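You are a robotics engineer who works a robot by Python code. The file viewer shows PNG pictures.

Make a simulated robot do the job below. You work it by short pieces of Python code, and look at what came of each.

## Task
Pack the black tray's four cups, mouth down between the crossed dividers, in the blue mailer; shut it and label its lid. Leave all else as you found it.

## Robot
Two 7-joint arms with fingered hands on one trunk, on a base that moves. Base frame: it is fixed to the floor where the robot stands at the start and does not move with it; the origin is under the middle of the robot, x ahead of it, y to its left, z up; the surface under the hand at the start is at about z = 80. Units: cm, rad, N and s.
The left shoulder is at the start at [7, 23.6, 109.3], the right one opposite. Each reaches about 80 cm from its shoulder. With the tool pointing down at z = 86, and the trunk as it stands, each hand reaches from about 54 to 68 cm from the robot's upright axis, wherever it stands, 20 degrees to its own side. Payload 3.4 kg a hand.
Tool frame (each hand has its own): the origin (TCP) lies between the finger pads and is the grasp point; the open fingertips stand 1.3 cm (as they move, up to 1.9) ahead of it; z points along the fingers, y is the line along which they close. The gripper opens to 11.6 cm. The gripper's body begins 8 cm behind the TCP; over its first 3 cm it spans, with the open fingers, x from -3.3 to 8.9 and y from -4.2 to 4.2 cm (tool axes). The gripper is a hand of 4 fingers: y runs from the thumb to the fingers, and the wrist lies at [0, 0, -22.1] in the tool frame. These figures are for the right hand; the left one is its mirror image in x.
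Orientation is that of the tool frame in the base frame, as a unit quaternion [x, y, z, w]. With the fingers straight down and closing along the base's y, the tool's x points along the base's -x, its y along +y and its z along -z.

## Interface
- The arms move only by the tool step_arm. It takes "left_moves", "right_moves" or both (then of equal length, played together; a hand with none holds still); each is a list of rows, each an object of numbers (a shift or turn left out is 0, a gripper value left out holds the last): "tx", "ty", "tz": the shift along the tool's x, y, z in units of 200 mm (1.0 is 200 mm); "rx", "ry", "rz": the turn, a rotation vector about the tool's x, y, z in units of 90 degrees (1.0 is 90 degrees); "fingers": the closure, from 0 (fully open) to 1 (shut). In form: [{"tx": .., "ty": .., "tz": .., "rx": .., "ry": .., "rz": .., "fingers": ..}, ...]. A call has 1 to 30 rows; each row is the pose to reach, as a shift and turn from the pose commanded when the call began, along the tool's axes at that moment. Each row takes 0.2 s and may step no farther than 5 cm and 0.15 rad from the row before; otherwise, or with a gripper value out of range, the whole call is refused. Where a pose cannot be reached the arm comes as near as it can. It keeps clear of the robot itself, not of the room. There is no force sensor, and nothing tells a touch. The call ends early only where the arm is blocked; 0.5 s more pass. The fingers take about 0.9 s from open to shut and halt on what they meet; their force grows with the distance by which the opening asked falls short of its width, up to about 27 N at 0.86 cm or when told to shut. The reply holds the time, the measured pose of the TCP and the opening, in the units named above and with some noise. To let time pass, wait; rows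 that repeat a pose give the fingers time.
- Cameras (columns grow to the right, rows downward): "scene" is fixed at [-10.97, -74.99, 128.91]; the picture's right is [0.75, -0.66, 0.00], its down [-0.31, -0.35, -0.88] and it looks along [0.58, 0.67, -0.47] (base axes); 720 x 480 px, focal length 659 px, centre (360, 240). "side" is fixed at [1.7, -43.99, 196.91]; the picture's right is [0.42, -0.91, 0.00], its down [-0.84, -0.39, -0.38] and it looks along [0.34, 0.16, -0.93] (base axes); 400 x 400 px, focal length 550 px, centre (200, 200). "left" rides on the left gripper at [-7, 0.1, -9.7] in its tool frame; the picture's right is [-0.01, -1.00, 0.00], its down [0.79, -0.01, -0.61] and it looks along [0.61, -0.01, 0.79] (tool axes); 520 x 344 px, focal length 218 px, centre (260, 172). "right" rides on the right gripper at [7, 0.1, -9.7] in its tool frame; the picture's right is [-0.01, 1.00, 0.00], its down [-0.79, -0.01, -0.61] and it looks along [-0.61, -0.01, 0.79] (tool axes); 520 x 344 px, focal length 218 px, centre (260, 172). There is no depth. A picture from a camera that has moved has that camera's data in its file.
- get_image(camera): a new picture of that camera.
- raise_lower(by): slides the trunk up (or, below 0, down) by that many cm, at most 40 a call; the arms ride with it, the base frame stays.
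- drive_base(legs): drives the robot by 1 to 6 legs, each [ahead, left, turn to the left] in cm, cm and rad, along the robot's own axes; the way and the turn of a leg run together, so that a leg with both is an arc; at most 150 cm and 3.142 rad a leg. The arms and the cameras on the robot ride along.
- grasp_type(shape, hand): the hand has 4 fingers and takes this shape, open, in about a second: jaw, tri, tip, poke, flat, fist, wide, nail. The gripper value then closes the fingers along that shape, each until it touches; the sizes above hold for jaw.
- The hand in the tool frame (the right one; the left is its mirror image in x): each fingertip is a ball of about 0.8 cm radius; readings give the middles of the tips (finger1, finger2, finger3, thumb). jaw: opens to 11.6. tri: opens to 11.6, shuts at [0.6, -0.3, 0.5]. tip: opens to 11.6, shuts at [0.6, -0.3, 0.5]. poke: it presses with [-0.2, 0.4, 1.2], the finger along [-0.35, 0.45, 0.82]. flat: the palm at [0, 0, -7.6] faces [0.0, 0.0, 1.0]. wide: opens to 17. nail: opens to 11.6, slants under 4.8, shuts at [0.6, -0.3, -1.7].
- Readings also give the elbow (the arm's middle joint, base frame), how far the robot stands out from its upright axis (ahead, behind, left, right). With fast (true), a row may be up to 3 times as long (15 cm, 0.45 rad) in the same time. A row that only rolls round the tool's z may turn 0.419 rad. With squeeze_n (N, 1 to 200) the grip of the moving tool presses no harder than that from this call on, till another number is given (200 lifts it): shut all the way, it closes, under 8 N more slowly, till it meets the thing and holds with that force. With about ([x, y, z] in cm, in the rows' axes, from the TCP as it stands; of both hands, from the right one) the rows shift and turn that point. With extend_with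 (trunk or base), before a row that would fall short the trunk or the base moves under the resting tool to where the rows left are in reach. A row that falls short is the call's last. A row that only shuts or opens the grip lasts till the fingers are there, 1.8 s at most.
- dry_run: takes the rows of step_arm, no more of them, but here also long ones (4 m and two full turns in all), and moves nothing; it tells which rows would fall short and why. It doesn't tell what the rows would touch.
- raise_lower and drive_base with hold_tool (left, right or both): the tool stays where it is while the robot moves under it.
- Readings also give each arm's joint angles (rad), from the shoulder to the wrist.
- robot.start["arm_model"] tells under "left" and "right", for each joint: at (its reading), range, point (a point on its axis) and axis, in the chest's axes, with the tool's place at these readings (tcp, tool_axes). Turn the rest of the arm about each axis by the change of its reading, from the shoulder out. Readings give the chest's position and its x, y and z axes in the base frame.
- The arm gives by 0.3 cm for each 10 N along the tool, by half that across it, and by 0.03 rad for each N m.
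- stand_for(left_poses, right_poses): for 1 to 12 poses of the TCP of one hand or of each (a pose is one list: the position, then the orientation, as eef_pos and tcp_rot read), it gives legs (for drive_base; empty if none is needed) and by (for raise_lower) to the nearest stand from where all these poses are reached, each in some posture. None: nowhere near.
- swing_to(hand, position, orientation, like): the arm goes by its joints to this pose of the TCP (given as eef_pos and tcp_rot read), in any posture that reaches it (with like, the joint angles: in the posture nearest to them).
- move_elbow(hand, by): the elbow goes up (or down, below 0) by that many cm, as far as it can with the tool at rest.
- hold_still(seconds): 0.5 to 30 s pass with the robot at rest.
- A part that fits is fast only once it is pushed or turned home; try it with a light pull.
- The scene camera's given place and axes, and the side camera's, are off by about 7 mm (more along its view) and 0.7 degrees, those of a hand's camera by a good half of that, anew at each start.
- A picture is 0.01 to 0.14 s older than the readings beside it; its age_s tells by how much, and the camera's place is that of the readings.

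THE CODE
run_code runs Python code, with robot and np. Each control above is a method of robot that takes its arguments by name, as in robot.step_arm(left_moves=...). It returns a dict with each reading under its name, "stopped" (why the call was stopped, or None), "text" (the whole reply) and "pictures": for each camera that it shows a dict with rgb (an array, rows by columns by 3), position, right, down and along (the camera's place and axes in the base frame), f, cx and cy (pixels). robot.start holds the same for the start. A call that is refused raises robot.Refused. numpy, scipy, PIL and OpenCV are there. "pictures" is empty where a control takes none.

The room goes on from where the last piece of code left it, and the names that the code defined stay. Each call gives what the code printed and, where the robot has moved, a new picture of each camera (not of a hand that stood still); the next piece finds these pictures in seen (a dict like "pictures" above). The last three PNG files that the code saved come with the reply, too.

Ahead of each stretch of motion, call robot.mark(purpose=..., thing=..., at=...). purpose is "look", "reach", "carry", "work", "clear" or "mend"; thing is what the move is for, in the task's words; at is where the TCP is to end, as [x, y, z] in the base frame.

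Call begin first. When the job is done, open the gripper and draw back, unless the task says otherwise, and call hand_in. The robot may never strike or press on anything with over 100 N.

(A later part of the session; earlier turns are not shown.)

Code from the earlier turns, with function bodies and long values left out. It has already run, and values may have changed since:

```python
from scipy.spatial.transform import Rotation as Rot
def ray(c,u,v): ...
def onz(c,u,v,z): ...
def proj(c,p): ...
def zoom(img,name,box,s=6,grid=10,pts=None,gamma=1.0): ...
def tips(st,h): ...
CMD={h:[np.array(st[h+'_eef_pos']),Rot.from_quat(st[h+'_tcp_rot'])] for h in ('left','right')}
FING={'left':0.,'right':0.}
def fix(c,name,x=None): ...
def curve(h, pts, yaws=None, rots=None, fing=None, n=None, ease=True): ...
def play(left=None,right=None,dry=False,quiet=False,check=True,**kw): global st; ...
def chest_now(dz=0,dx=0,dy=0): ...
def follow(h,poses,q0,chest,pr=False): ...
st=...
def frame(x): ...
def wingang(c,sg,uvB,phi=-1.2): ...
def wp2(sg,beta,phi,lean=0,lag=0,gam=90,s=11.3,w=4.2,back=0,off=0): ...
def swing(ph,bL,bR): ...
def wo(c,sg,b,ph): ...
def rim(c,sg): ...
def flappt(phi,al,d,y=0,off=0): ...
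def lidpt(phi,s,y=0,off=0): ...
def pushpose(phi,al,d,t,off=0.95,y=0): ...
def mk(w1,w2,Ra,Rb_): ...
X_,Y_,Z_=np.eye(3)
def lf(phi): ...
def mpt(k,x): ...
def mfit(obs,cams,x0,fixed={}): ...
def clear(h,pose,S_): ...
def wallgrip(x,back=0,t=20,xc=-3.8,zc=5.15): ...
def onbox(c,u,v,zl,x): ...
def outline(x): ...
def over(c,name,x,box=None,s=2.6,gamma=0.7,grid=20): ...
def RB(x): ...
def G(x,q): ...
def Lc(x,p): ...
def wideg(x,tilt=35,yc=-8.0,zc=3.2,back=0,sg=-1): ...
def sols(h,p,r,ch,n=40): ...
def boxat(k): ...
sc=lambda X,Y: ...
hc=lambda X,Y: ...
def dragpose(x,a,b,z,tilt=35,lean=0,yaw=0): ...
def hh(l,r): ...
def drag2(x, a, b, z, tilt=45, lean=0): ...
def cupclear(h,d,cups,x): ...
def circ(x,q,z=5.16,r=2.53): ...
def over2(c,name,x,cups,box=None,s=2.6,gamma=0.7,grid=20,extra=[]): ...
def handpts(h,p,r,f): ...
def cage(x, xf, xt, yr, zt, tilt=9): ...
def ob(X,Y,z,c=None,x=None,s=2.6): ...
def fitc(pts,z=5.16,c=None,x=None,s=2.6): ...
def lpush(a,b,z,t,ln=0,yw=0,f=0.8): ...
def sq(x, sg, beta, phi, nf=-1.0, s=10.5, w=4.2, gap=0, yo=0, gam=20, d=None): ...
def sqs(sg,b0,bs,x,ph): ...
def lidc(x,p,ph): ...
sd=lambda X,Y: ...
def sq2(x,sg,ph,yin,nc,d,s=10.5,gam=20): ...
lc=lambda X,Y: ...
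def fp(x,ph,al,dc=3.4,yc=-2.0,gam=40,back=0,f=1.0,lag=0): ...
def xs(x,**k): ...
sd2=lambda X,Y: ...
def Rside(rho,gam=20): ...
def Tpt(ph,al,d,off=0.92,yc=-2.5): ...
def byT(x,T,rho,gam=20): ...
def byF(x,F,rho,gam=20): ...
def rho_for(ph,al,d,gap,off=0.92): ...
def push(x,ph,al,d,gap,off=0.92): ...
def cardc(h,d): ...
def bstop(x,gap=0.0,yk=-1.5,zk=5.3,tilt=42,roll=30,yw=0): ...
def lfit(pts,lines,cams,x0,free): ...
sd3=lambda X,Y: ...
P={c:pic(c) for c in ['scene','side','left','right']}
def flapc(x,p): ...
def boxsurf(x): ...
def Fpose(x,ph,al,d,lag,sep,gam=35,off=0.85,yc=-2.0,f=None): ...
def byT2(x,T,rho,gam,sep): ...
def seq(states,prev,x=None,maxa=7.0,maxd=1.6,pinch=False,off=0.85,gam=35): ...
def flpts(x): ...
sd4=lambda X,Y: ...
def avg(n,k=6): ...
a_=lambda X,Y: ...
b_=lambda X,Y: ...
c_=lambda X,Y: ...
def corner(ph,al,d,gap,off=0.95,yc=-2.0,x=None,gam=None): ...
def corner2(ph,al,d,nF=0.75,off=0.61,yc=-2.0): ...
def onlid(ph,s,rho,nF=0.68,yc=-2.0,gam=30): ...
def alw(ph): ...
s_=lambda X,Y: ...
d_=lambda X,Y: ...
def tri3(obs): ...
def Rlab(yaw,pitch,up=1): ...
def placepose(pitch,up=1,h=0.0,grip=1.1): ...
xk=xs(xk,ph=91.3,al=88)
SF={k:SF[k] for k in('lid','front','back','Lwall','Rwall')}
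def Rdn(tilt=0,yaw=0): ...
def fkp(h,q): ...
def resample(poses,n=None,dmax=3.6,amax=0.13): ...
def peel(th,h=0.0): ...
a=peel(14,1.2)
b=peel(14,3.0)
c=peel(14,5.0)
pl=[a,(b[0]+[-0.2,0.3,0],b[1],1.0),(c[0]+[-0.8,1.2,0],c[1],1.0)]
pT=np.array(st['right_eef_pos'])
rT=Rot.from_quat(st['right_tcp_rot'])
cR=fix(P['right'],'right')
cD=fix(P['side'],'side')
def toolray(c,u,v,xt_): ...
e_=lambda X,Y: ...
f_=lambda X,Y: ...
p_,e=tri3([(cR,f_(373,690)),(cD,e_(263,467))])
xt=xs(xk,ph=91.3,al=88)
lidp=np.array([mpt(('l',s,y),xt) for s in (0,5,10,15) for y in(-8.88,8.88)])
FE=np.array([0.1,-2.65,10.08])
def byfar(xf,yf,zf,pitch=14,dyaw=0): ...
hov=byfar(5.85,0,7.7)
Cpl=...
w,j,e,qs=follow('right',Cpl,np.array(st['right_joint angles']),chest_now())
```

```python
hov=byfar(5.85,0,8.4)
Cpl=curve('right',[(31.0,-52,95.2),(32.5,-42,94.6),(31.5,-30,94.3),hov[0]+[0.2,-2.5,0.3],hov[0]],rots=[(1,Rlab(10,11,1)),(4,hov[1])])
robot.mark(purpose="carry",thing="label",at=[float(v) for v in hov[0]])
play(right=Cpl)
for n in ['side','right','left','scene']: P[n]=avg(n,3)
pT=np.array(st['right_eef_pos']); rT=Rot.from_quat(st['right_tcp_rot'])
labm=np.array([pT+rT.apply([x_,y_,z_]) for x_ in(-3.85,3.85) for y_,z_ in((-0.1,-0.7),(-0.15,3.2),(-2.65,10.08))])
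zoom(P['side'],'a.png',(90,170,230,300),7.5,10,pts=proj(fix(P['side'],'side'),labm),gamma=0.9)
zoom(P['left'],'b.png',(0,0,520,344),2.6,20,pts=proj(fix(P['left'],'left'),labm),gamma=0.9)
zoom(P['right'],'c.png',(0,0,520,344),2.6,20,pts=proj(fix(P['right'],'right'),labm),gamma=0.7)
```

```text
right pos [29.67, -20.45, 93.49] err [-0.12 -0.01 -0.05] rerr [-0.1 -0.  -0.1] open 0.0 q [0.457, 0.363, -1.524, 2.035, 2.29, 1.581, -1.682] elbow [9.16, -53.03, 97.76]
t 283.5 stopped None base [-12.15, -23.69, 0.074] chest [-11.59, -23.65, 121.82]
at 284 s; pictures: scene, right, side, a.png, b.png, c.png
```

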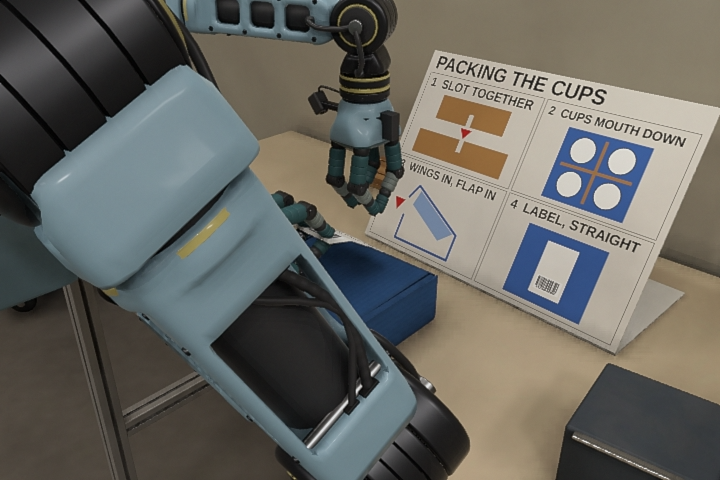

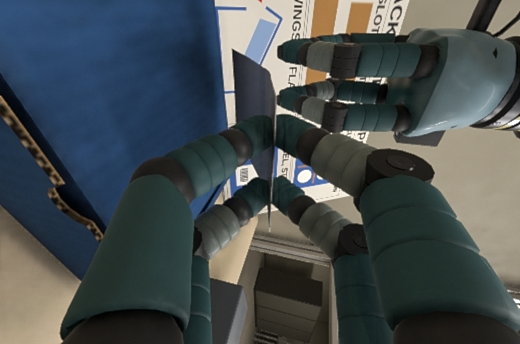

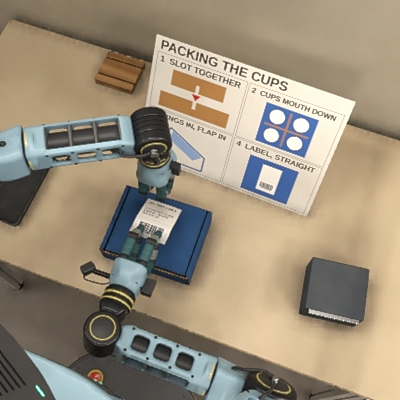

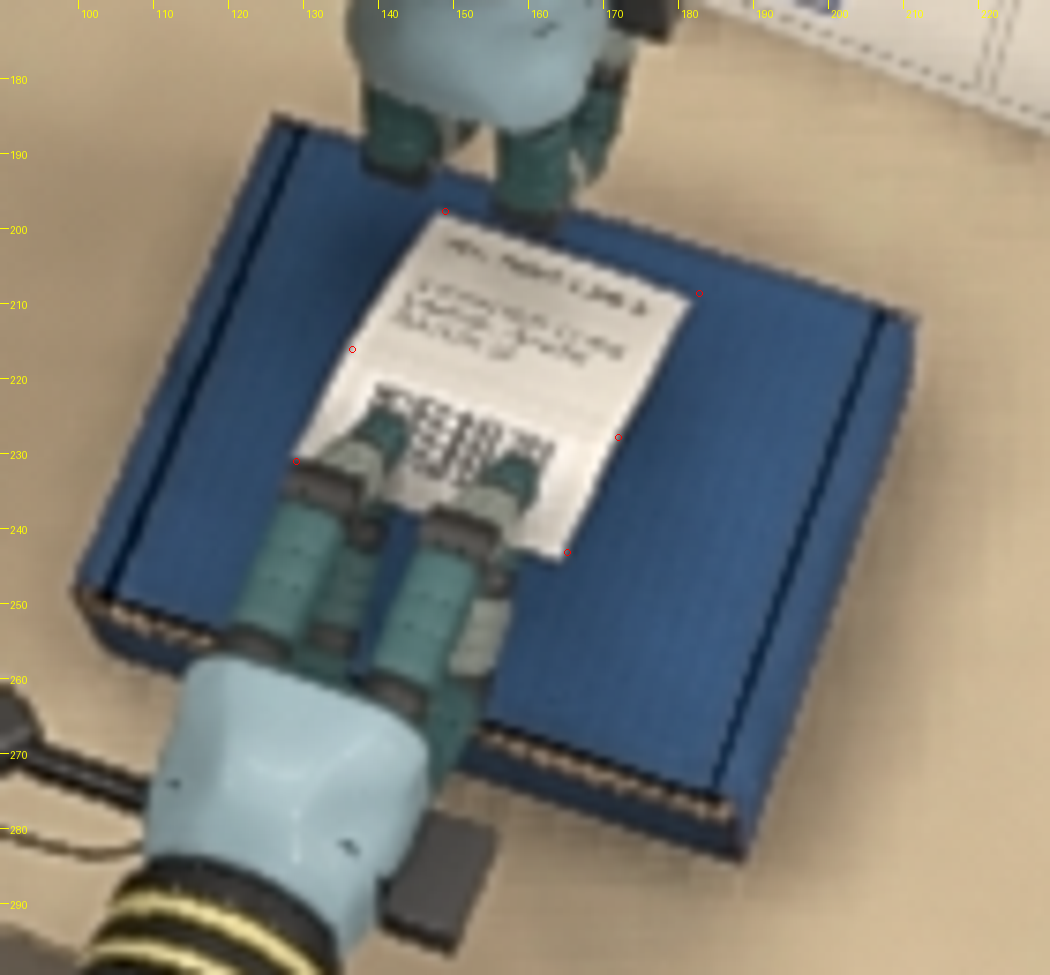

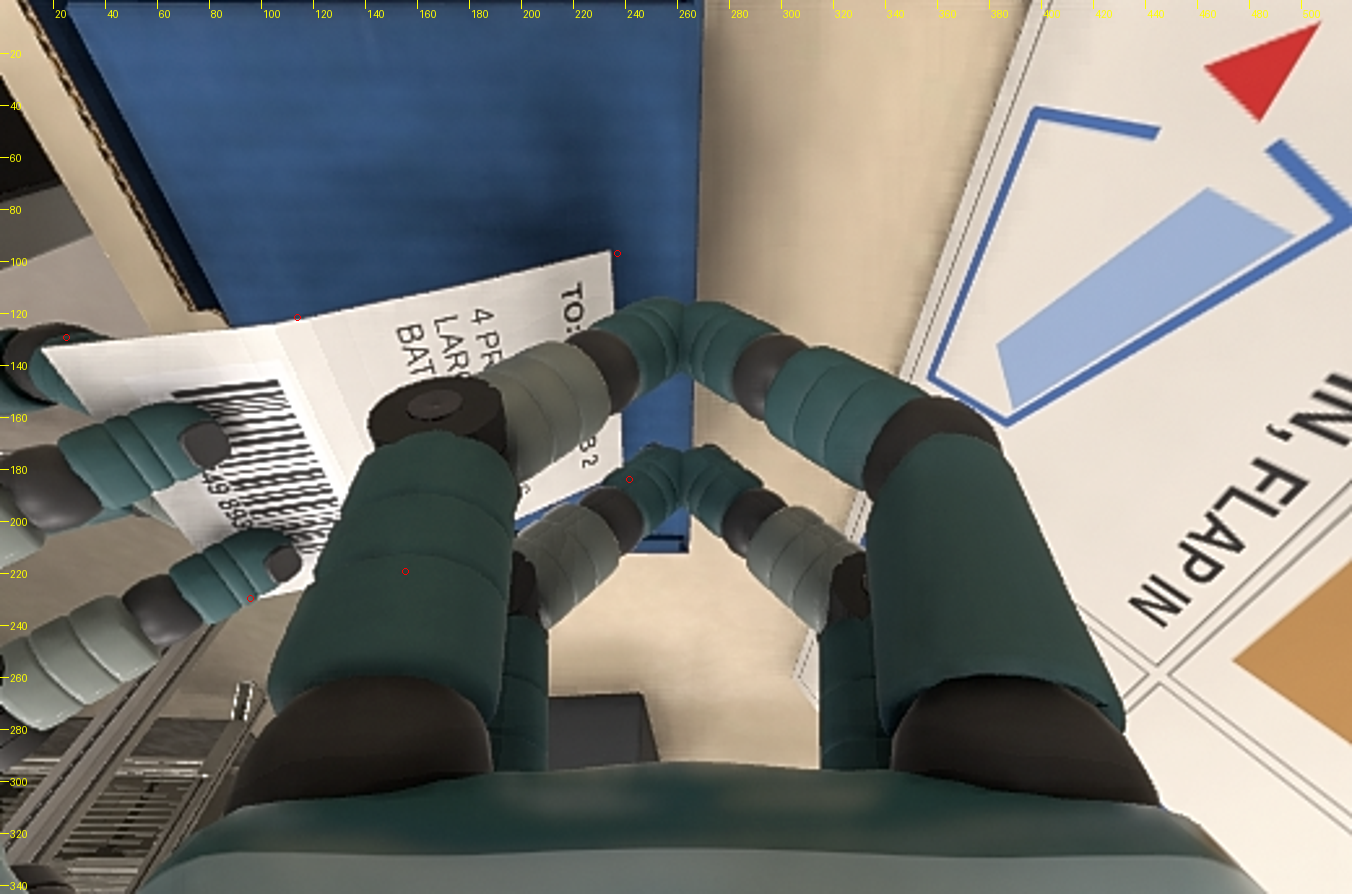

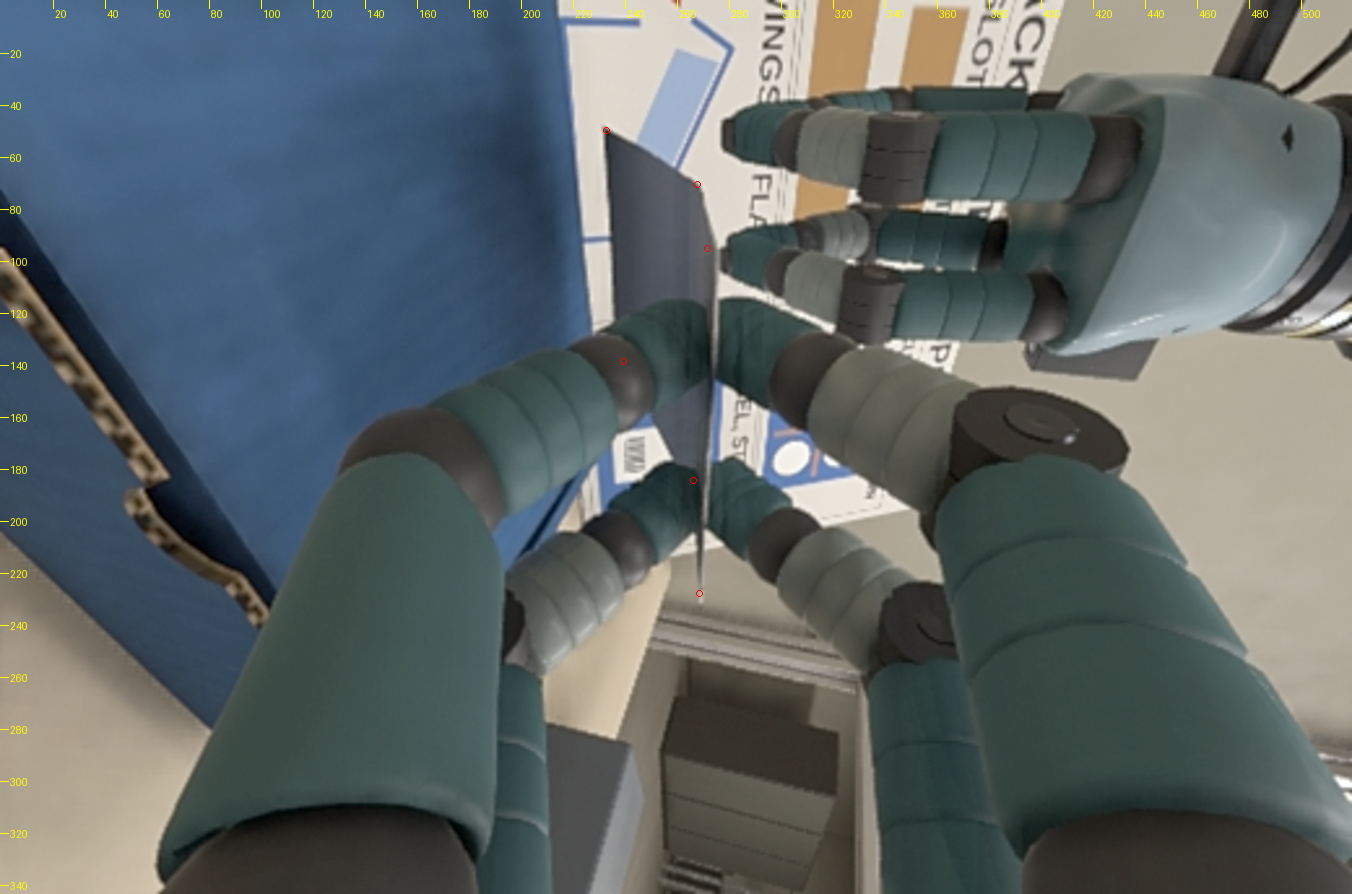

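```python
cD=fix(P['side'],'side'); cL=fix(P['left'],'left'); cR=fix(P['right'],'right')
g_=lambda X,Y:(90+X/7.5,170+Y/7.5)
for nm,obs in {'FL':[(cD,g_(437,212)),(cL,hc(611,250)),(cR,hc(605,126))],'NL':[(cD,g_(291,459)),(cL,hc(41,348))],'NR':[(cD,g_(564,561)),(cR,hc(700,601))]}.items():
    p_,e=tri3(obs); print(nm,Lc(xk,p_).round(2),e)
zf=80.13+8.4; zn=pT[2]+0.05
Q={k:Lc(xk,onz(cD,*g_(*uv),z)) for k,uv,z in [('FL',(437,212),zf),('FR',(693,298),zf),('NL',(291,459),zn),('NR',(564,561),zn)]}
print({k:v.round(2).tolist() for k,v in Q.items()})
ang=lambda v:np.degrees(np.arctan2(v[1],v[0]))
print('yaw sides',ang(Q['FL']-Q['NL']).round(1),ang(Q['FR']-Q['NR']).round(1),'ends',(ang(Q['FL']-Q['FR'])-90).round(1),(ang(Q['NL']-Q['NR'])-90).round(1))
for uv in [(301,130),(108,592),(881,313),(714,790),(600,216),(860,300),(320,128),(200,625),(650,772)]: print(uv,Lc(xk,onz(cD,*g_(*uv),80.13+6.3)).round(2))
print('left cam: far edge',[Lc(xk,onz(cL,*hc(*uv),zf)).round(2) for uv in [(611,250),(622,470)]],'back edge',[Lc(xk,onz(cL,*hc(*uv),80.13+6.45)).round(2) for uv in [(702,20),(697,290),(689,530)]])
```

```text
FL [5.57 3.85 8.38] [ 0.4  0.4  0.  -0.4  0.2  0.2]
NL [-4.2   3.77 13.86] [ 0.2 -0.  -0.  -0. ]
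NR [-4.34 -3.93 13.5 ] [-0.1 -0.3 -0.   0.1]
{'FL': [5.61, 3.96, 8.4], 'FR': [5.53, -3.85, 8.4], 'NL': [-4.09, 3.92, 13.41], 'NR': [-4.37, -3.94, 13.41]}
yaw sides 0.2 0.5 ends -0.6 -2.0
(301, 130) [7.48 9.15 6.3 ]
(108, 592) [-7.44  9.    6.3 ]
(881, 313) [ 7.62 -8.8   6.3 ]
(714, 790) [-7.22 -8.99  6.3 ]
(600, 216) [ 7.8  -0.09  6.3 ]
(860, 300) [ 7.8 -8.1  6.3]
(320, 128) [7.73 8.65 6.3 ]
(200, 625) [-7.48  6.19  6.3 ]
(650, 772) [-7.32 -7.15  6.3 ]
left cam: far edge [array([5.57, 3.83, 8.4 ]), array([ 5.5 , -3.52,  8.4 ])] back edge [array([7.79, 8.55, 6.45]), array([7.88, 2.01, 6.45]), array([ 7.89, -8.36,  6.45])]
at 284 s; pictures: none, as the robot has not moved
```

```python
def lay(hor,h,th,xf=5.98,y=0.06,dyaw=0.4):
    r=Rlab(xk[5]+dyaw,th,1); d=np.array([np.cos(np.radians(dyaw)),np.sin(np.radians(dyaw)),0])
    return G(xk,np.array([xf,y-0.07,6.44+h])-d*hor+[0.08,0,0]),r,1.0
pl=[lay(8.97,6.0,14),lay(8.97,4.95,14),lay(9.5,4.2,18),lay(9.78,3.6,23),lay(9.88,3.05,28),lay(9.88,2.6,32)]
for p_ in pl: print(Lc(xk,p_[0]).round(2),min(clear('right',p_,SF).items(),key=lambda t:t[1]))
robot.mark(purpose="carry",thing="label",at=[float(v) for v in pl[-1][0]])
play(right=pl)
for n in ['side','right','left']: P[n]=avg(n,3)
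tgt=np.array([G(xk,np.array([0.27+a,0.09+b+a*0.009,6.4])) for a in (-5.68,-1.9,1.9,5.68) for b in(-3.85,3.85)])
zoom(P['side'],'a.png',(90,170,230,300),7.5,10,pts=proj(fix(P['side'],'side'),tgt),gamma=0.9)
zoom(P['left'],'b.png',(0,0,520,344),2.6,20,pts=proj(fix(P['left'],'left'),tgt),gamma=0.9)
zoom(P['right'],'c.png',(0,0,520,344),2.6,20,pts=proj(fix(P['right'],'right'),tgt),gamma=0.7)
```

```text
[-2.91 -0.07 12.44] ('front', 2.2)
[-2.91 -0.07 11.39] ('front', 1.2)
[-3.44 -0.08 10.64] ('front', 0.8)
[-3.72 -0.08 10.04] ('front', 0.8)
[-3.82 -0.08  9.49] ('front', 0.8)
[-3.82 -0.08  9.04] ('front', 0.8)
right pos [29.28, -20.33, 89.09] err [ 0.01  0.14 -0.08] rerr [ 0.  -0.1  0.2] open 0.0 q [0.419, 0.349, -1.398, 2.054, 2.616, 1.573, -1.794] elbow [8.36, -52.67, 97.65]
t 285.2 stopped None base [-12.15, -23.69, 0.074] chest [-11.52, -23.75, 121.9]
at 285 s; pictures: scene, right, side, a.png, b.png, c.png
```

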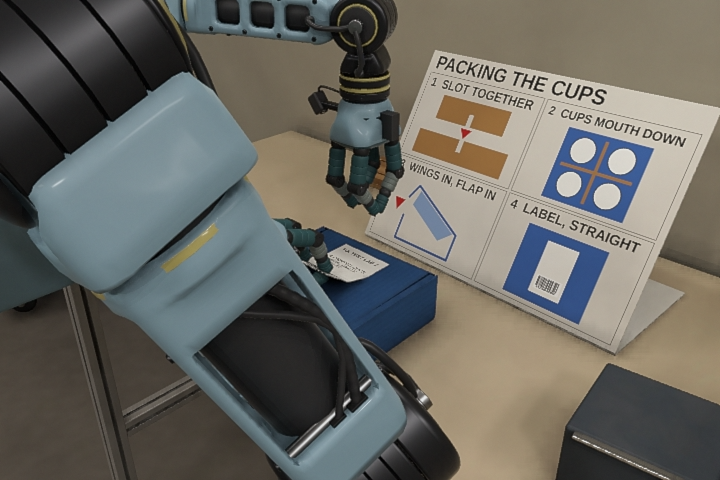

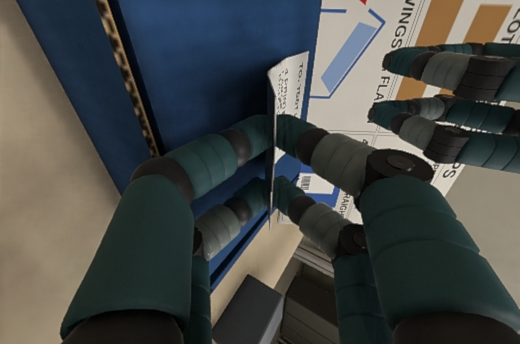

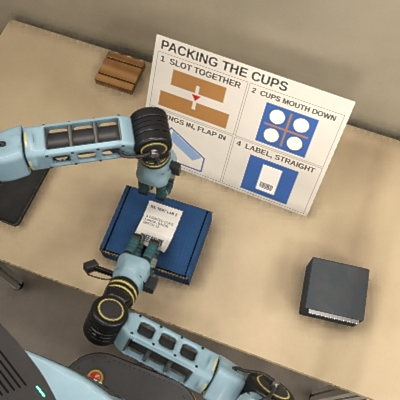

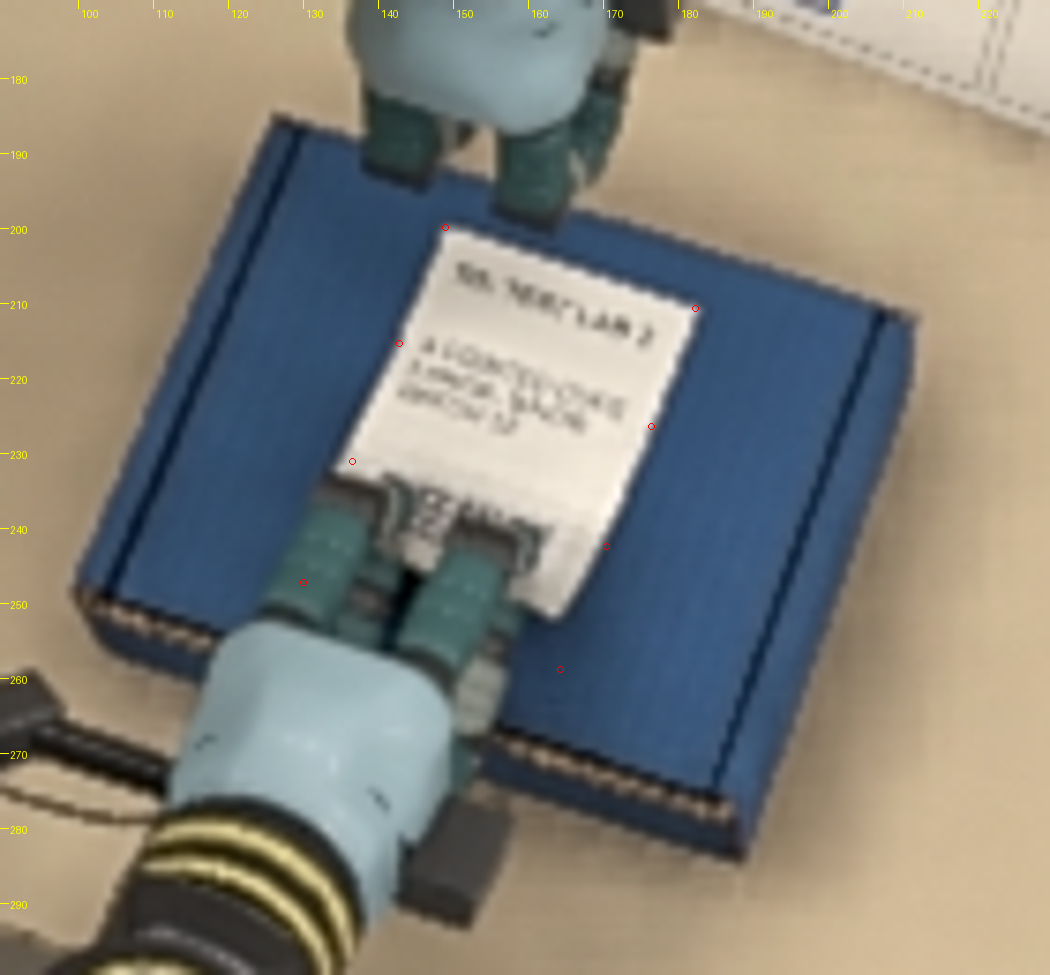

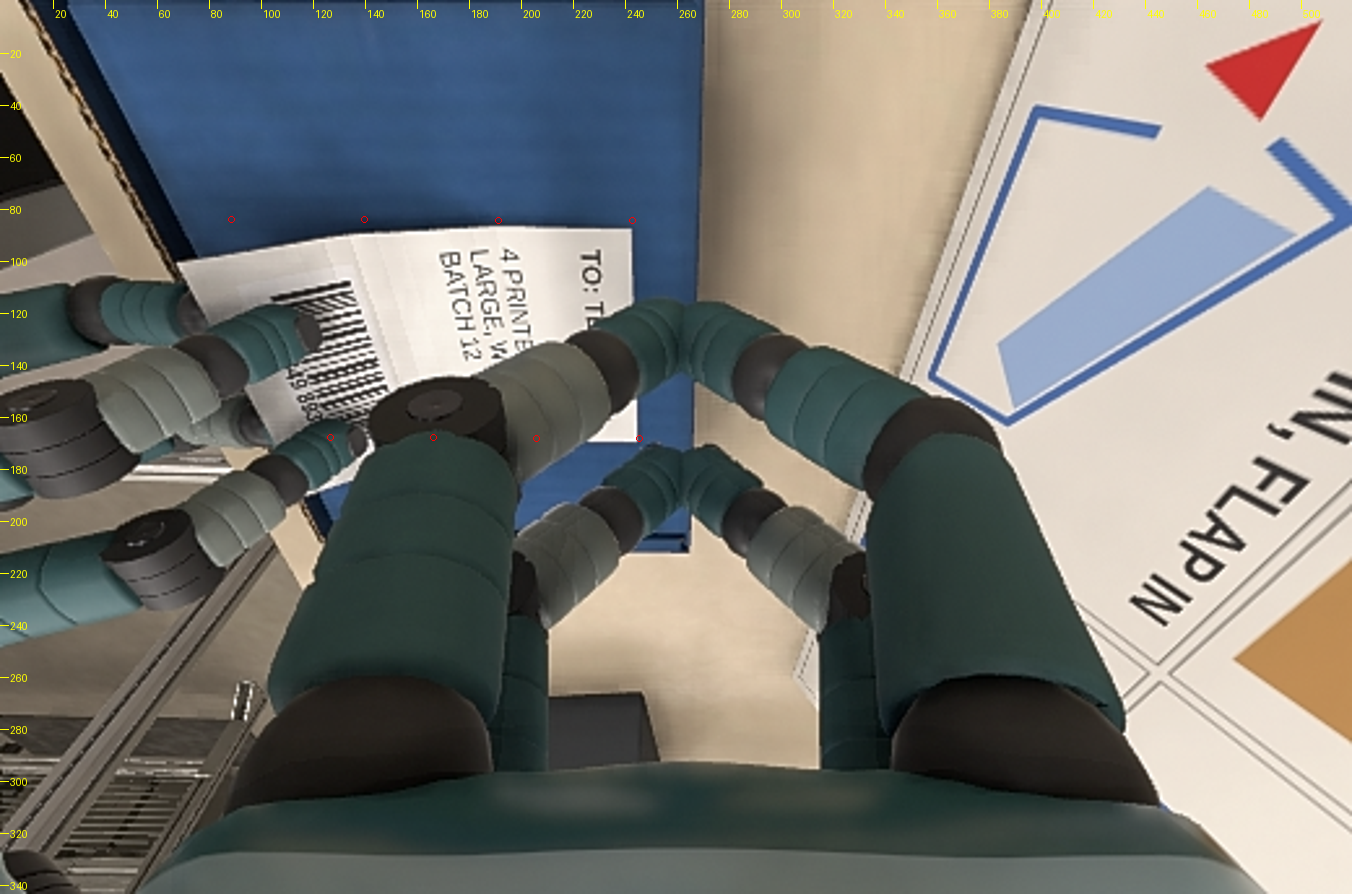

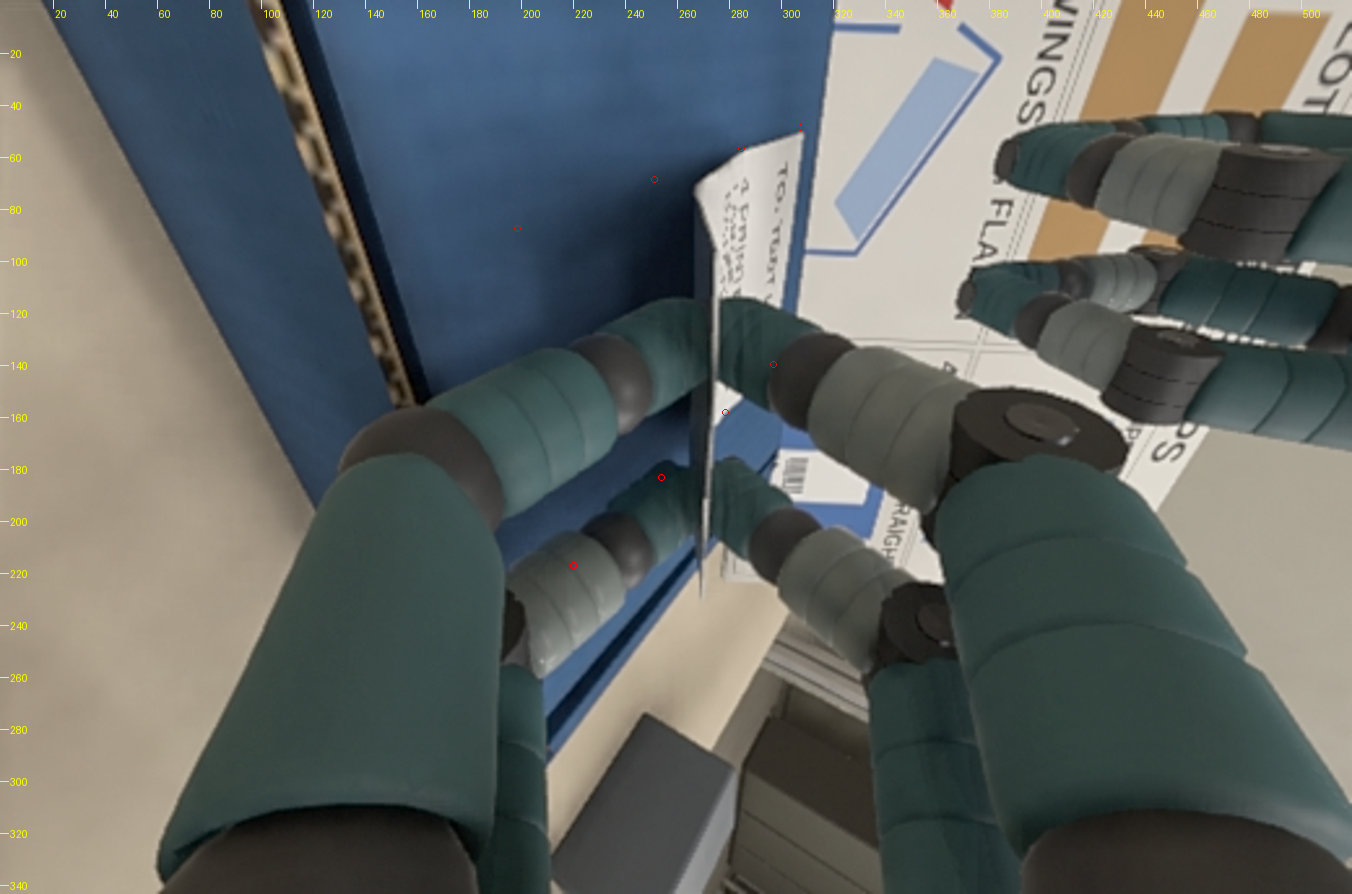

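```python
RL=CMD['left'][1]
def Lp(x,y,dz): return (G(xk,np.array([x,y,6.45-0.023*(7.62-x)+1.24+dz])),RL,1.0)
Lpl=[Lp(6.3,1.0,4.0),Lp(4.7,0.3,2.2),Lp(4.1,0.09,0.7),Lp(4.1,0.09,-0.3)]
Rc=(CMD['right'][0],CMD['right'][1],1.0); print([hh(p_,Rc) for p_ in Lpl])
robot.mark(purpose="work",thing="press the label onto the lid",at=[float(v) for v in Lpl[-1][0]])
play(left=Lpl); print(Lc(xk,tips(st,'left')).round(2))
p0,r0=CMD['right']; fo=1-1.2/11.6
p1=p0+r0.apply([0,0.75,0]); bk=-RB(xk).apply(X_)
Rr=[(p1,r0,fo),(p1+bk*1.2+Z_*0.5,r0,fo),(p1+bk*3.5+Z_*1.3,r0,fo)]
print([min(clear('right',p_,SF).values()) for p_ in Rr])
robot.mark(purpose="clear",thing="label",at=[float(v) for v in Rr[-1][0]])
play(right=Rr)
for n in ['side','right','left']: P[n]=avg(n,3)
zoom(P['side'],'a.png',(90,170,230,300),7.5,10,pts=proj(fix(P['side'],'side'),tgt),gamma=0.9)
zoom(P['left'],'b.png',(0,0,520,344),2.6,20,pts=proj(fix(P['left'],'left'),tgt),gamma=0.9)
zoom(P['right'],'c.png',(0,0,520,344),2.6,20,pts=proj(fix(P['right'],'right'),tgt),gamma=0.7)
```

```text
[np.float64(5.5), np.float64(3.5), np.float64(2.4), np.float64(2.1)]
left pos [37.08, -19.41, 87.74] err [-0.05  0.14  0.3 ] rerr [-0.   0.   0.1] open 0.0 q [1.323, 0.218, -1.606, 1.325, -1.789, 1.426, 1.152] elbow [19.65, 5.24, 114.97]
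t 286.7 stopped None base [-12.14, -23.69, 0.074] chest [-11.72, -23.67, 121.84]
[[ 3.68  2.2   7.27]
 [ 3.6  -1.61  7.1 ]
 [ 4.58 -1.67  7.16]
 [ 4.6   2.03  7.31]]
[1.1, 1.6, 2.4]
right pos [26.25, -20.64, 91.16] err [0.07 0.12 0.05] rerr [ 0.1 -0.1  0. ] open 1.23 q [0.332, 0.332, -1.384, 2.154, 2.538, 1.642, -1.873] elbow [6.44, -52.39, 96.79]
t 288.9 stopped None base [-12.15, -23.69, 0.074] chest [-11.77, -23.88, 121.66]
at 289 s; pictures: scene, right, left, side, a.png, b.png, c.png
```

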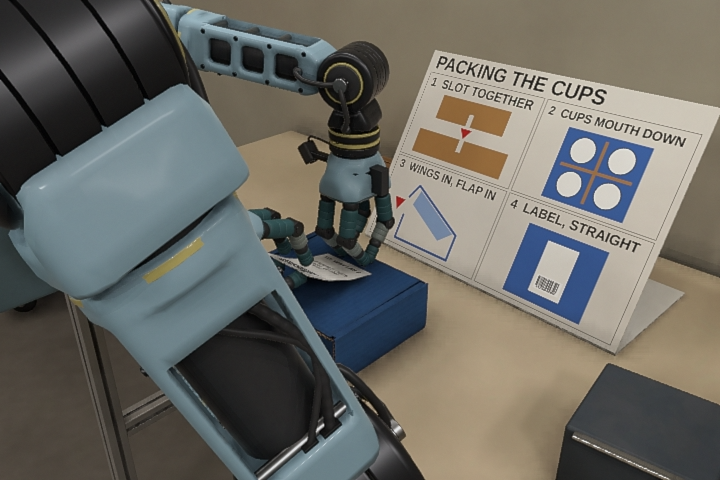

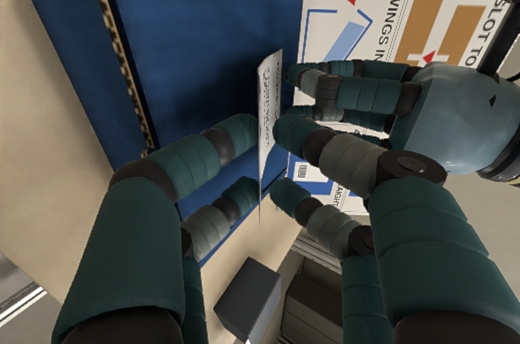

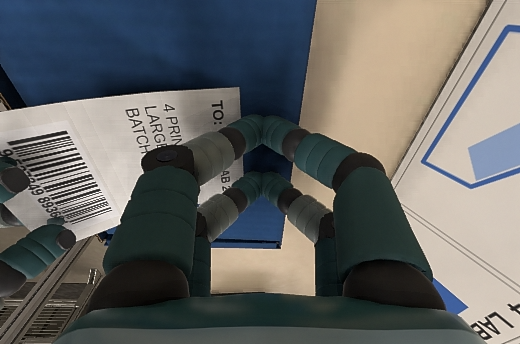

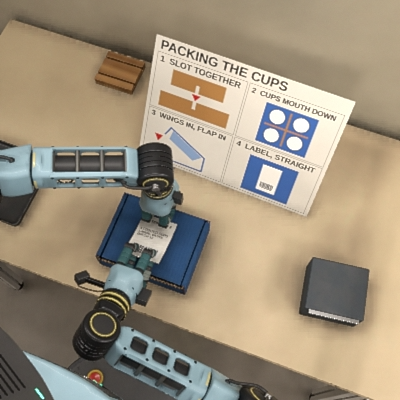

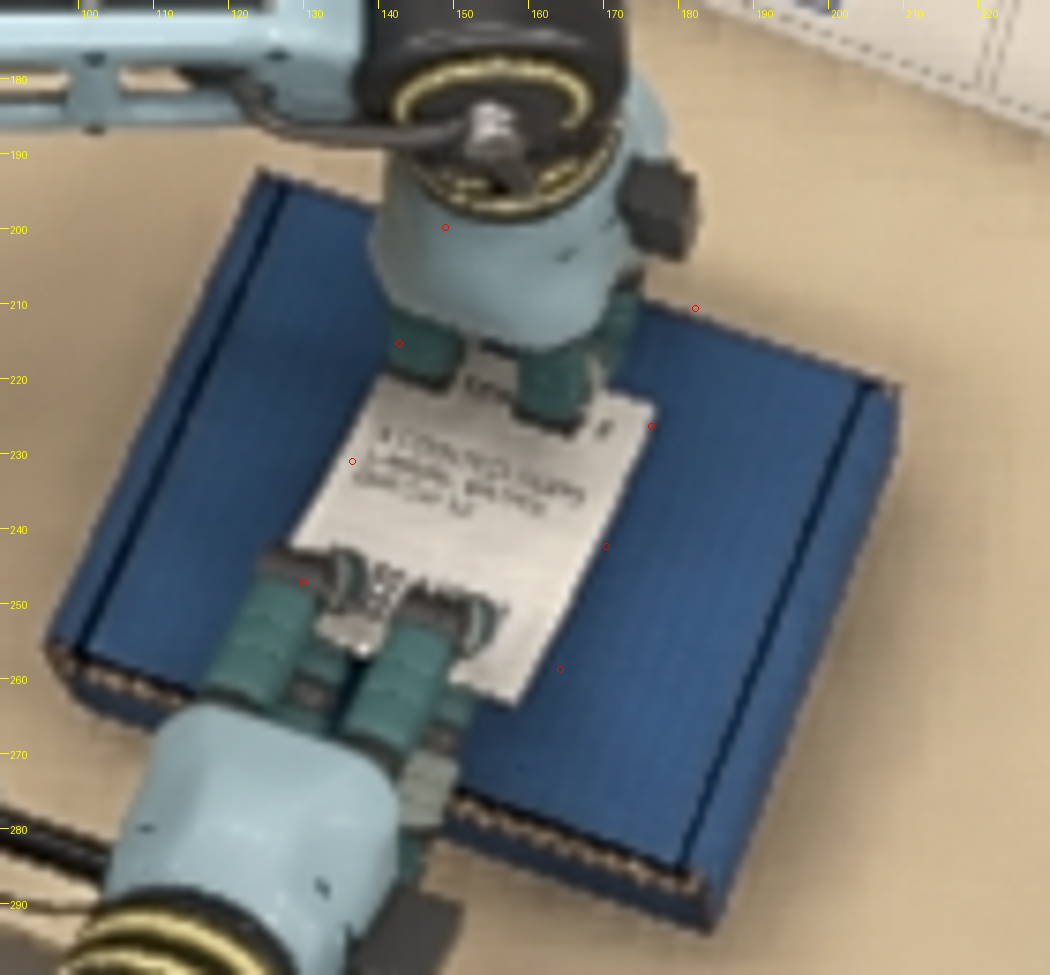

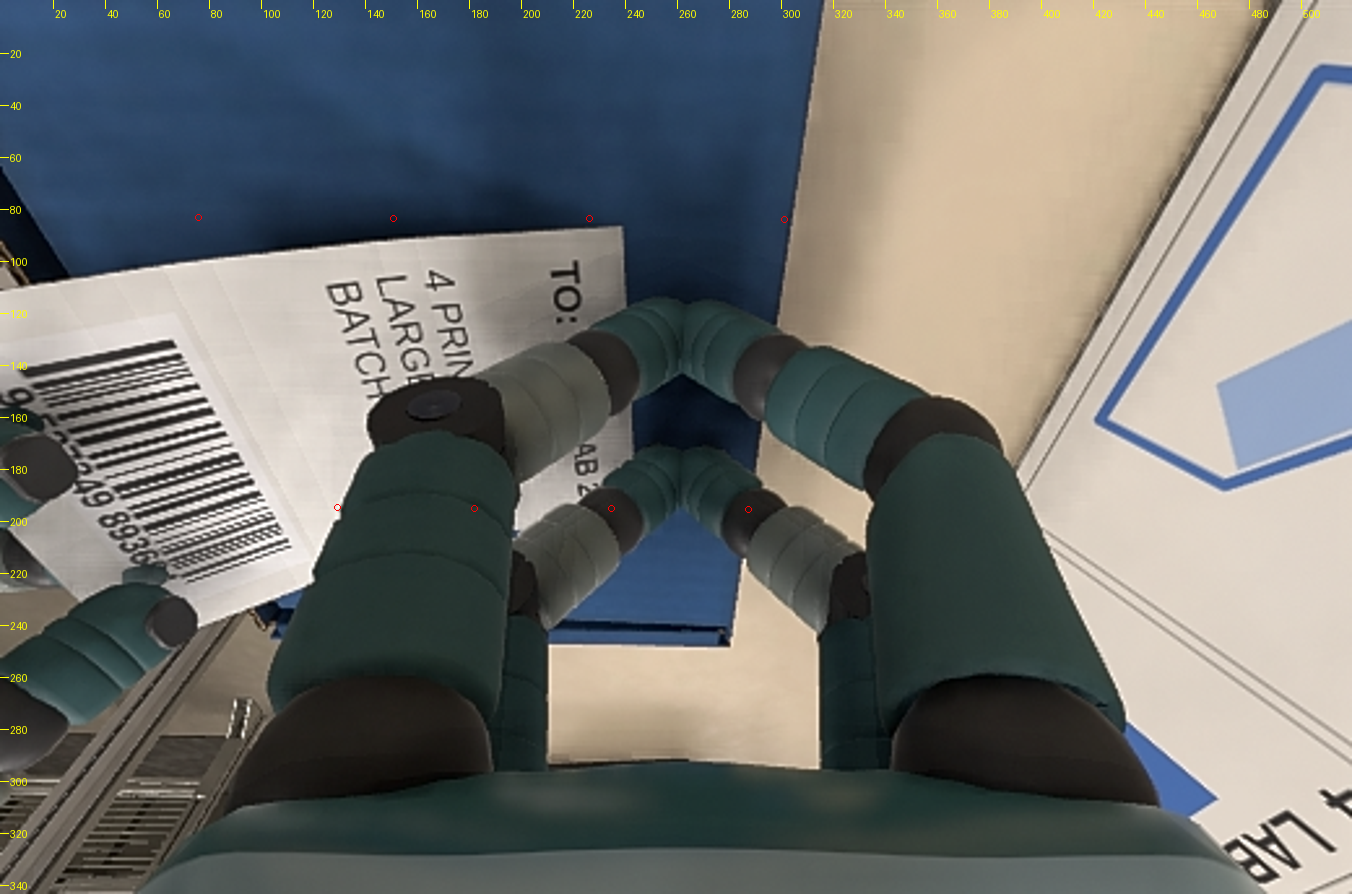

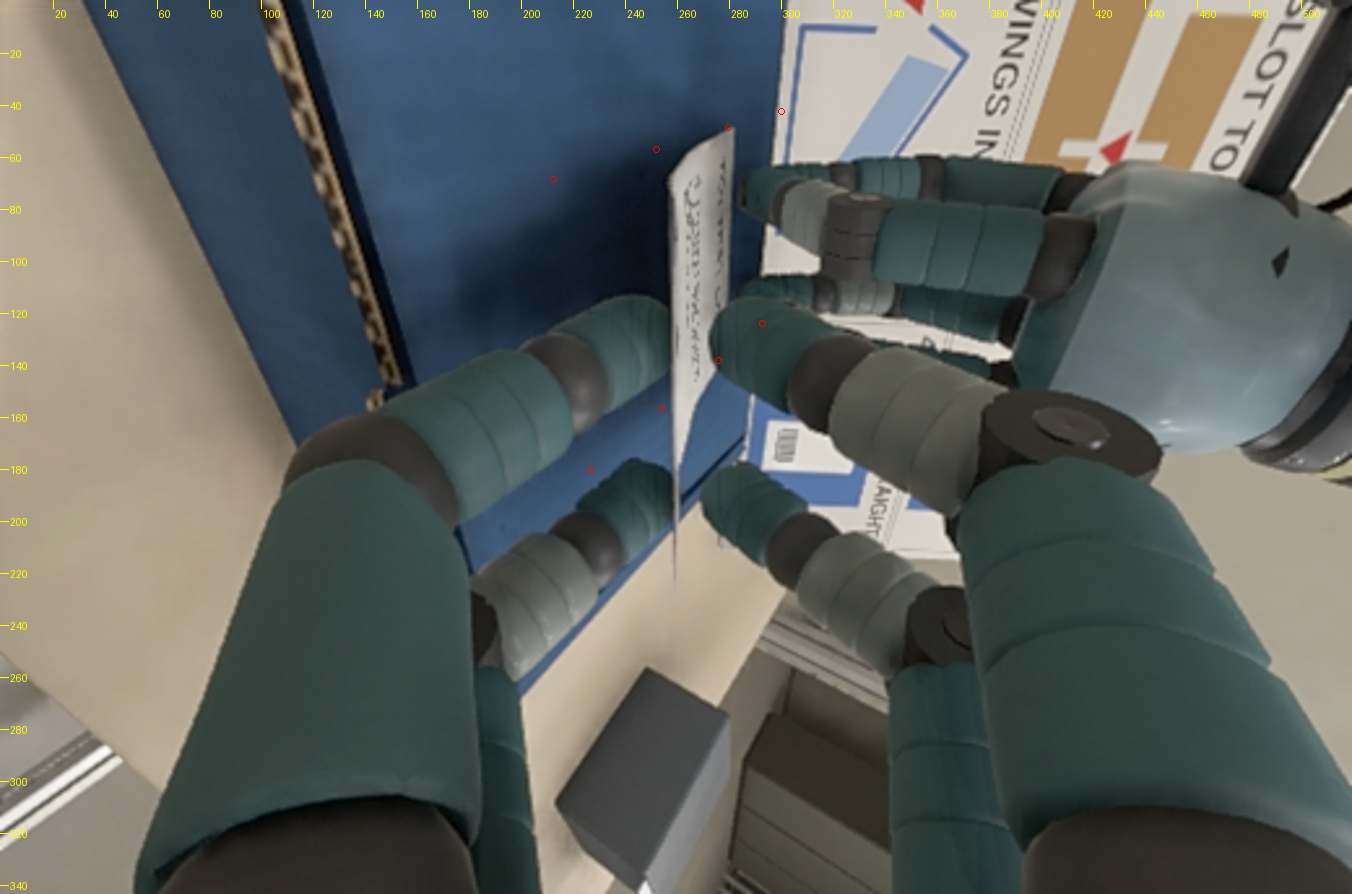

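```python
cD=fix(P['side'],'side'); cL=fix(P['left'],'left'); cR=fix(P['right'],'right'); P['scene']=avg('scene',3); cS=fix(P['scene'],'scene')
pts_=np.array([Lc(xk,onz(cD,*g_(*uv),80.13+6.3)) for uv in [(281,184),(80,648),(866,385),(682,868)]])
old=np.array([[7.48,9.15],[-7.44,9.0],[7.62,-8.8],[-7.22,-8.99]]); print(pts_.round(2))
A=old-old.mean(0); B=pts_[:,:2]-pts_[:,:2].mean(0); dth=np.degrees(np.arctan2((A[:,0]*B[:,1]-A[:,1]*B[:,0]).sum(),(A*B).sum())); print('shift',pts_[:,:2].mean(0)-old.mean(0),dth)
for nm,obs in {'FL':[(cL,hc(622,226)),(cR,hc(733,127))],'NR':[(cD,g_(516,706)),(cR,hc(675,590))]}.items():
    p_,e=tri3(obs); print(nm,Lc(xk,p_).round(2),e)
def ony(c,uv,yl):
    o,d=ray(c,*uv); o=Lc(xk,o); d=RB(xk).inv().apply(d); return o+d*(yl-o[1])/d[1]
print('left edge',[ony(cL,hc(*uv),3.8).round(2)[[0,2]].tolist() for uv in [(622,226),(520,232),(430,238),(340,244),(260,252),(160,266),(70,279),(0,290)]])
print('FR',Lc(xk,onz(cD,*g_(657,405),80.13+6.4)).round(2))
print(Lc(xk,tips(st,'right')).round(2),Lc(xk,tips(st,'left')).round(2),np.array(st['right_fingertips']),Lc(xk,np.array(st['left_eef_pos'])))
zoom(P['scene'],'a.png',(250,200,440,330),7,10,gamma=0.7)
zoom(P['right'],'b.png',(220,30,320,240),5,10,gamma=0.6)
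```

```text
[[ 5.69  9.06  6.3 ]
 [-9.2   9.1   6.3 ]
 [ 5.39 -9.11  6.3 ]
 [-9.56 -8.9   6.3 ]]
shift [-2.03034299 -0.05070724] -1.4271672316012065
FL [2.79 3.82 6.25] [ 0.  -0.7  0.3  1. ]
NR [-7.8  -3.69 10.79] [-0.  -0.3 -0.1  0.1]
left edge [[2.79, 6.3], [0.89, 6.77], [-0.67, 7.2], [-2.13, 7.61], [-3.27, 8.08], [-4.45, 8.81], [-5.38, 9.41], [-6.01, 9.86]]
FR [ 2.82 -3.67  6.4 ]
[[-6.06  1.96 11.67]
 [-6.2  -1.86 11.64]
 [-7.18 -1.89  9.75]
 [-7.28  1.91  9.73]] [[ 3.26  2.17  7.26]
 [ 3.35 -1.62  7.17]
 [ 4.33 -1.69  7.23]
 [ 4.36  2.01  7.38]] [[ 1.92  0.96  0.33]
 [-1.9   0.85  0.21]
 [-1.93 -1.27  0.37]
 [ 1.87 -1.33  0.32]] [3.81799906 0.21836477 7.68      ]
at 289 s; pictures: a.png, b.png
```

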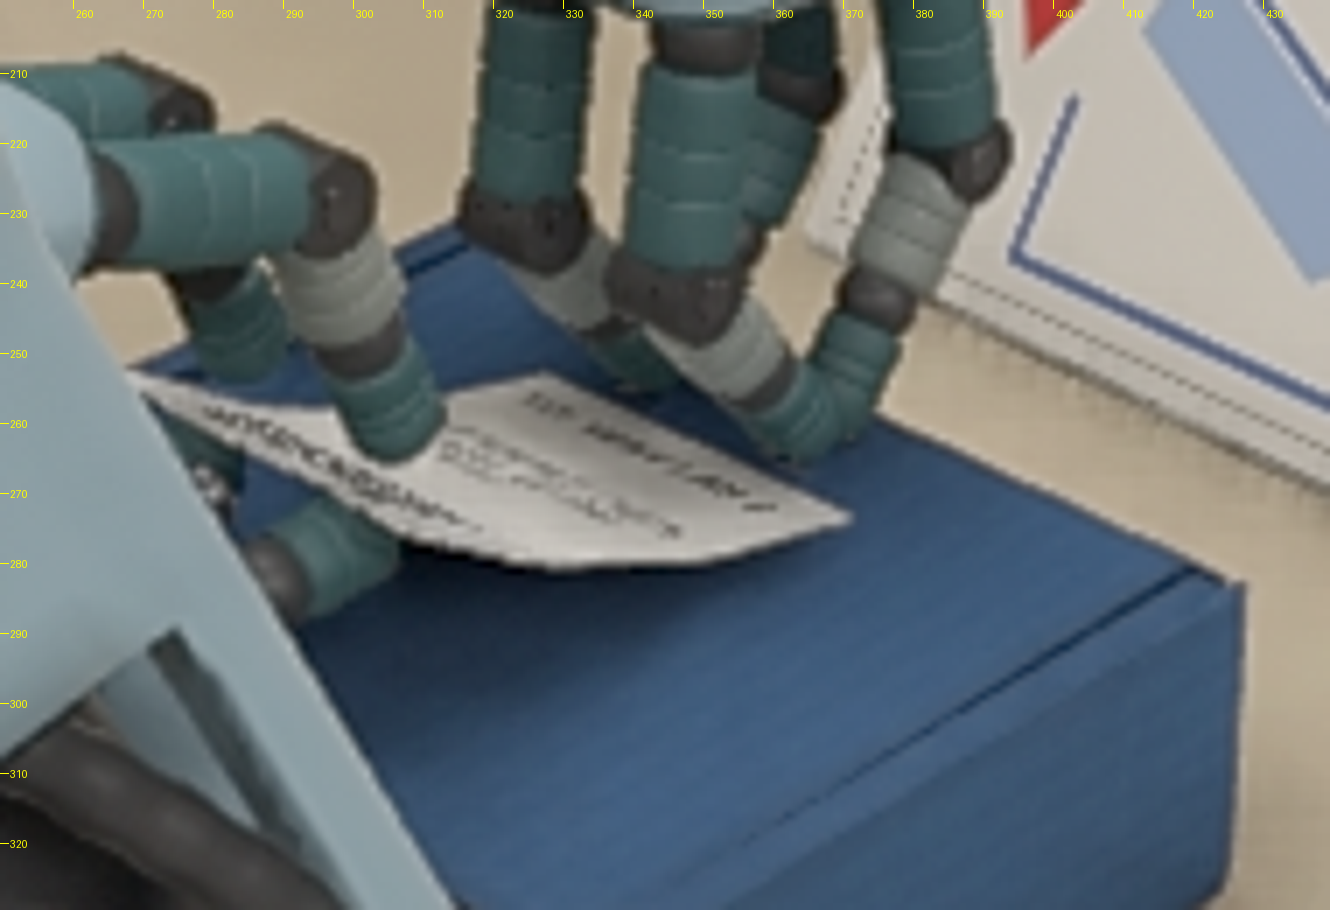

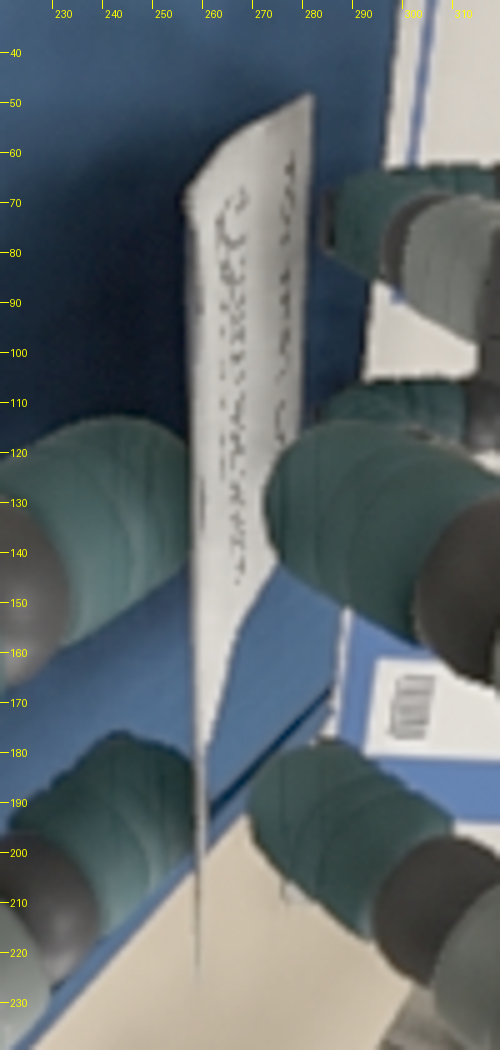

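```python
xo=xk.copy(); cN=G(xo,np.array([-1.76,0.04,0])); xk=xo.copy(); xk[5]=4.52; xk[:2]=(cN-RB(xk).apply([0.2,0,0]))[:2]; print(xk.round(2))
SF.update({k:v for k,v in boxsurf(xk).items() if k in('lid','front','back','Lwall','Rwall')})
p0,r0=CMD['right']; l0p=CMD['left'][0]
RL=Rdn(0,-180)
robot.mark(purpose="mend",thing="label, which was dragged off its place",at=[float(v) for v in p0])
lw=Lp(6.3,0.3,3.3)
play(left=[(l0p+Z_*1.2,CMD['left'][1],1.0),lw,lw],right=[(p0,r0,FING['right']),(p0,r0,FING['right']),(p0,r0,1.0)])
print(np.array(st['right_fingertips']))
def lay(hor,h,th,xf=5.88,y=0.0,dyaw=0.4):
    r=Rlab(xk[5]+dyaw,th,1); d=np.array([np.cos(np.radians(dyaw)),np.sin(np.radians(dyaw)),0])
    return G(xk,np.array([xf,y-0.07,6.44+h])-d*hor+[0.05,0,0]),r,1.0
print(Lc(xk,p0))
pl=[lay(10.3,5.3,27),lay(9.8,5.9,21),lay(9.2,6.2,16),lay(8.97,6.2,14)]
robot.mark(purpose="mend",thing="label, which was dragged off its place",at=[float(v) for v in pl[-1][0]])
play(right=pl)
for n in ['side','right','left']: P[n]=avg(n,3)
pT=np.array(st['right_eef_pos']); rT=Rot.from_quat(st['right_tcp_rot'])
labm=np.array([pT+rT.apply([x_,y_,z_]) for x_ in(-3.85,3.85) for y_,z_ in((-0.1,-0.9),(-0.15,3.05),(-2.66,9.91))])
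zoom(P['side'],'a.png',(90,170,230,300),7.5,10,pts=proj(fix(P['side'],'side'),labm),gamma=0.9)
zoom(P['left'],'b.png',(0,0,520,344),2.6,20,pts=proj(fix(P['left'],'left'),labm),gamma=0.9)
zoom(P['right'],'c.png',(0,0,520,344),2.6,20,pts=proj(fix(P['right'],'right'),labm),gamma=0.7)
```

```text
[ 31.1  -20.17  80.13   0.     0.     4.52  91.3   89.07  88.    88.  ]
left pos [37.25, -19.28, 91.05] err [-0.11  0.1  -0.04] rerr [0.  0.  0.1] open 0.0 q [1.375, 0.234, -1.573, 1.36, -1.749, 1.484, 1.143] elbow [19.64, 5.61, 116.24]
right pos [26.27, -20.64, 91.19] err [0.09 0.12 0.08] rerr [ 0.1 -0.1  0. ] open 0.78 q [0.332, 0.332, -1.386, 2.157, 2.534, 1.646, -1.874] elbow [6.44, -52.39, 96.79]
t 291.6 stopped None base [-12.15, -23.69, 0.074] chest [-11.69, -23.76, 121.69]
[[ 1.9   0.32  0.06]
 [-1.91  0.32  0.16]
 [-1.85 -0.68  0.24]
 [ 1.78 -0.72  0.23]]
[-4.95976341 -0.19997391 10.97603607]
right pos [28.09, -20.62, 92.83] err [ 0.01 -0.08  0.06] rerr [-0.1  0.2  0.2] open 0.78 q [0.363, 0.354, -1.496, 2.042, 2.213, 1.564, -1.712] elbow [6.88, -52.71, 96.69]
t 292.8 stopped None base [-12.15, -23.69, 0.074] chest [-11.69, -23.76, 121.69]
at 293 s; pictures: scene, right, left, side, a.png, b.png, c.png
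```

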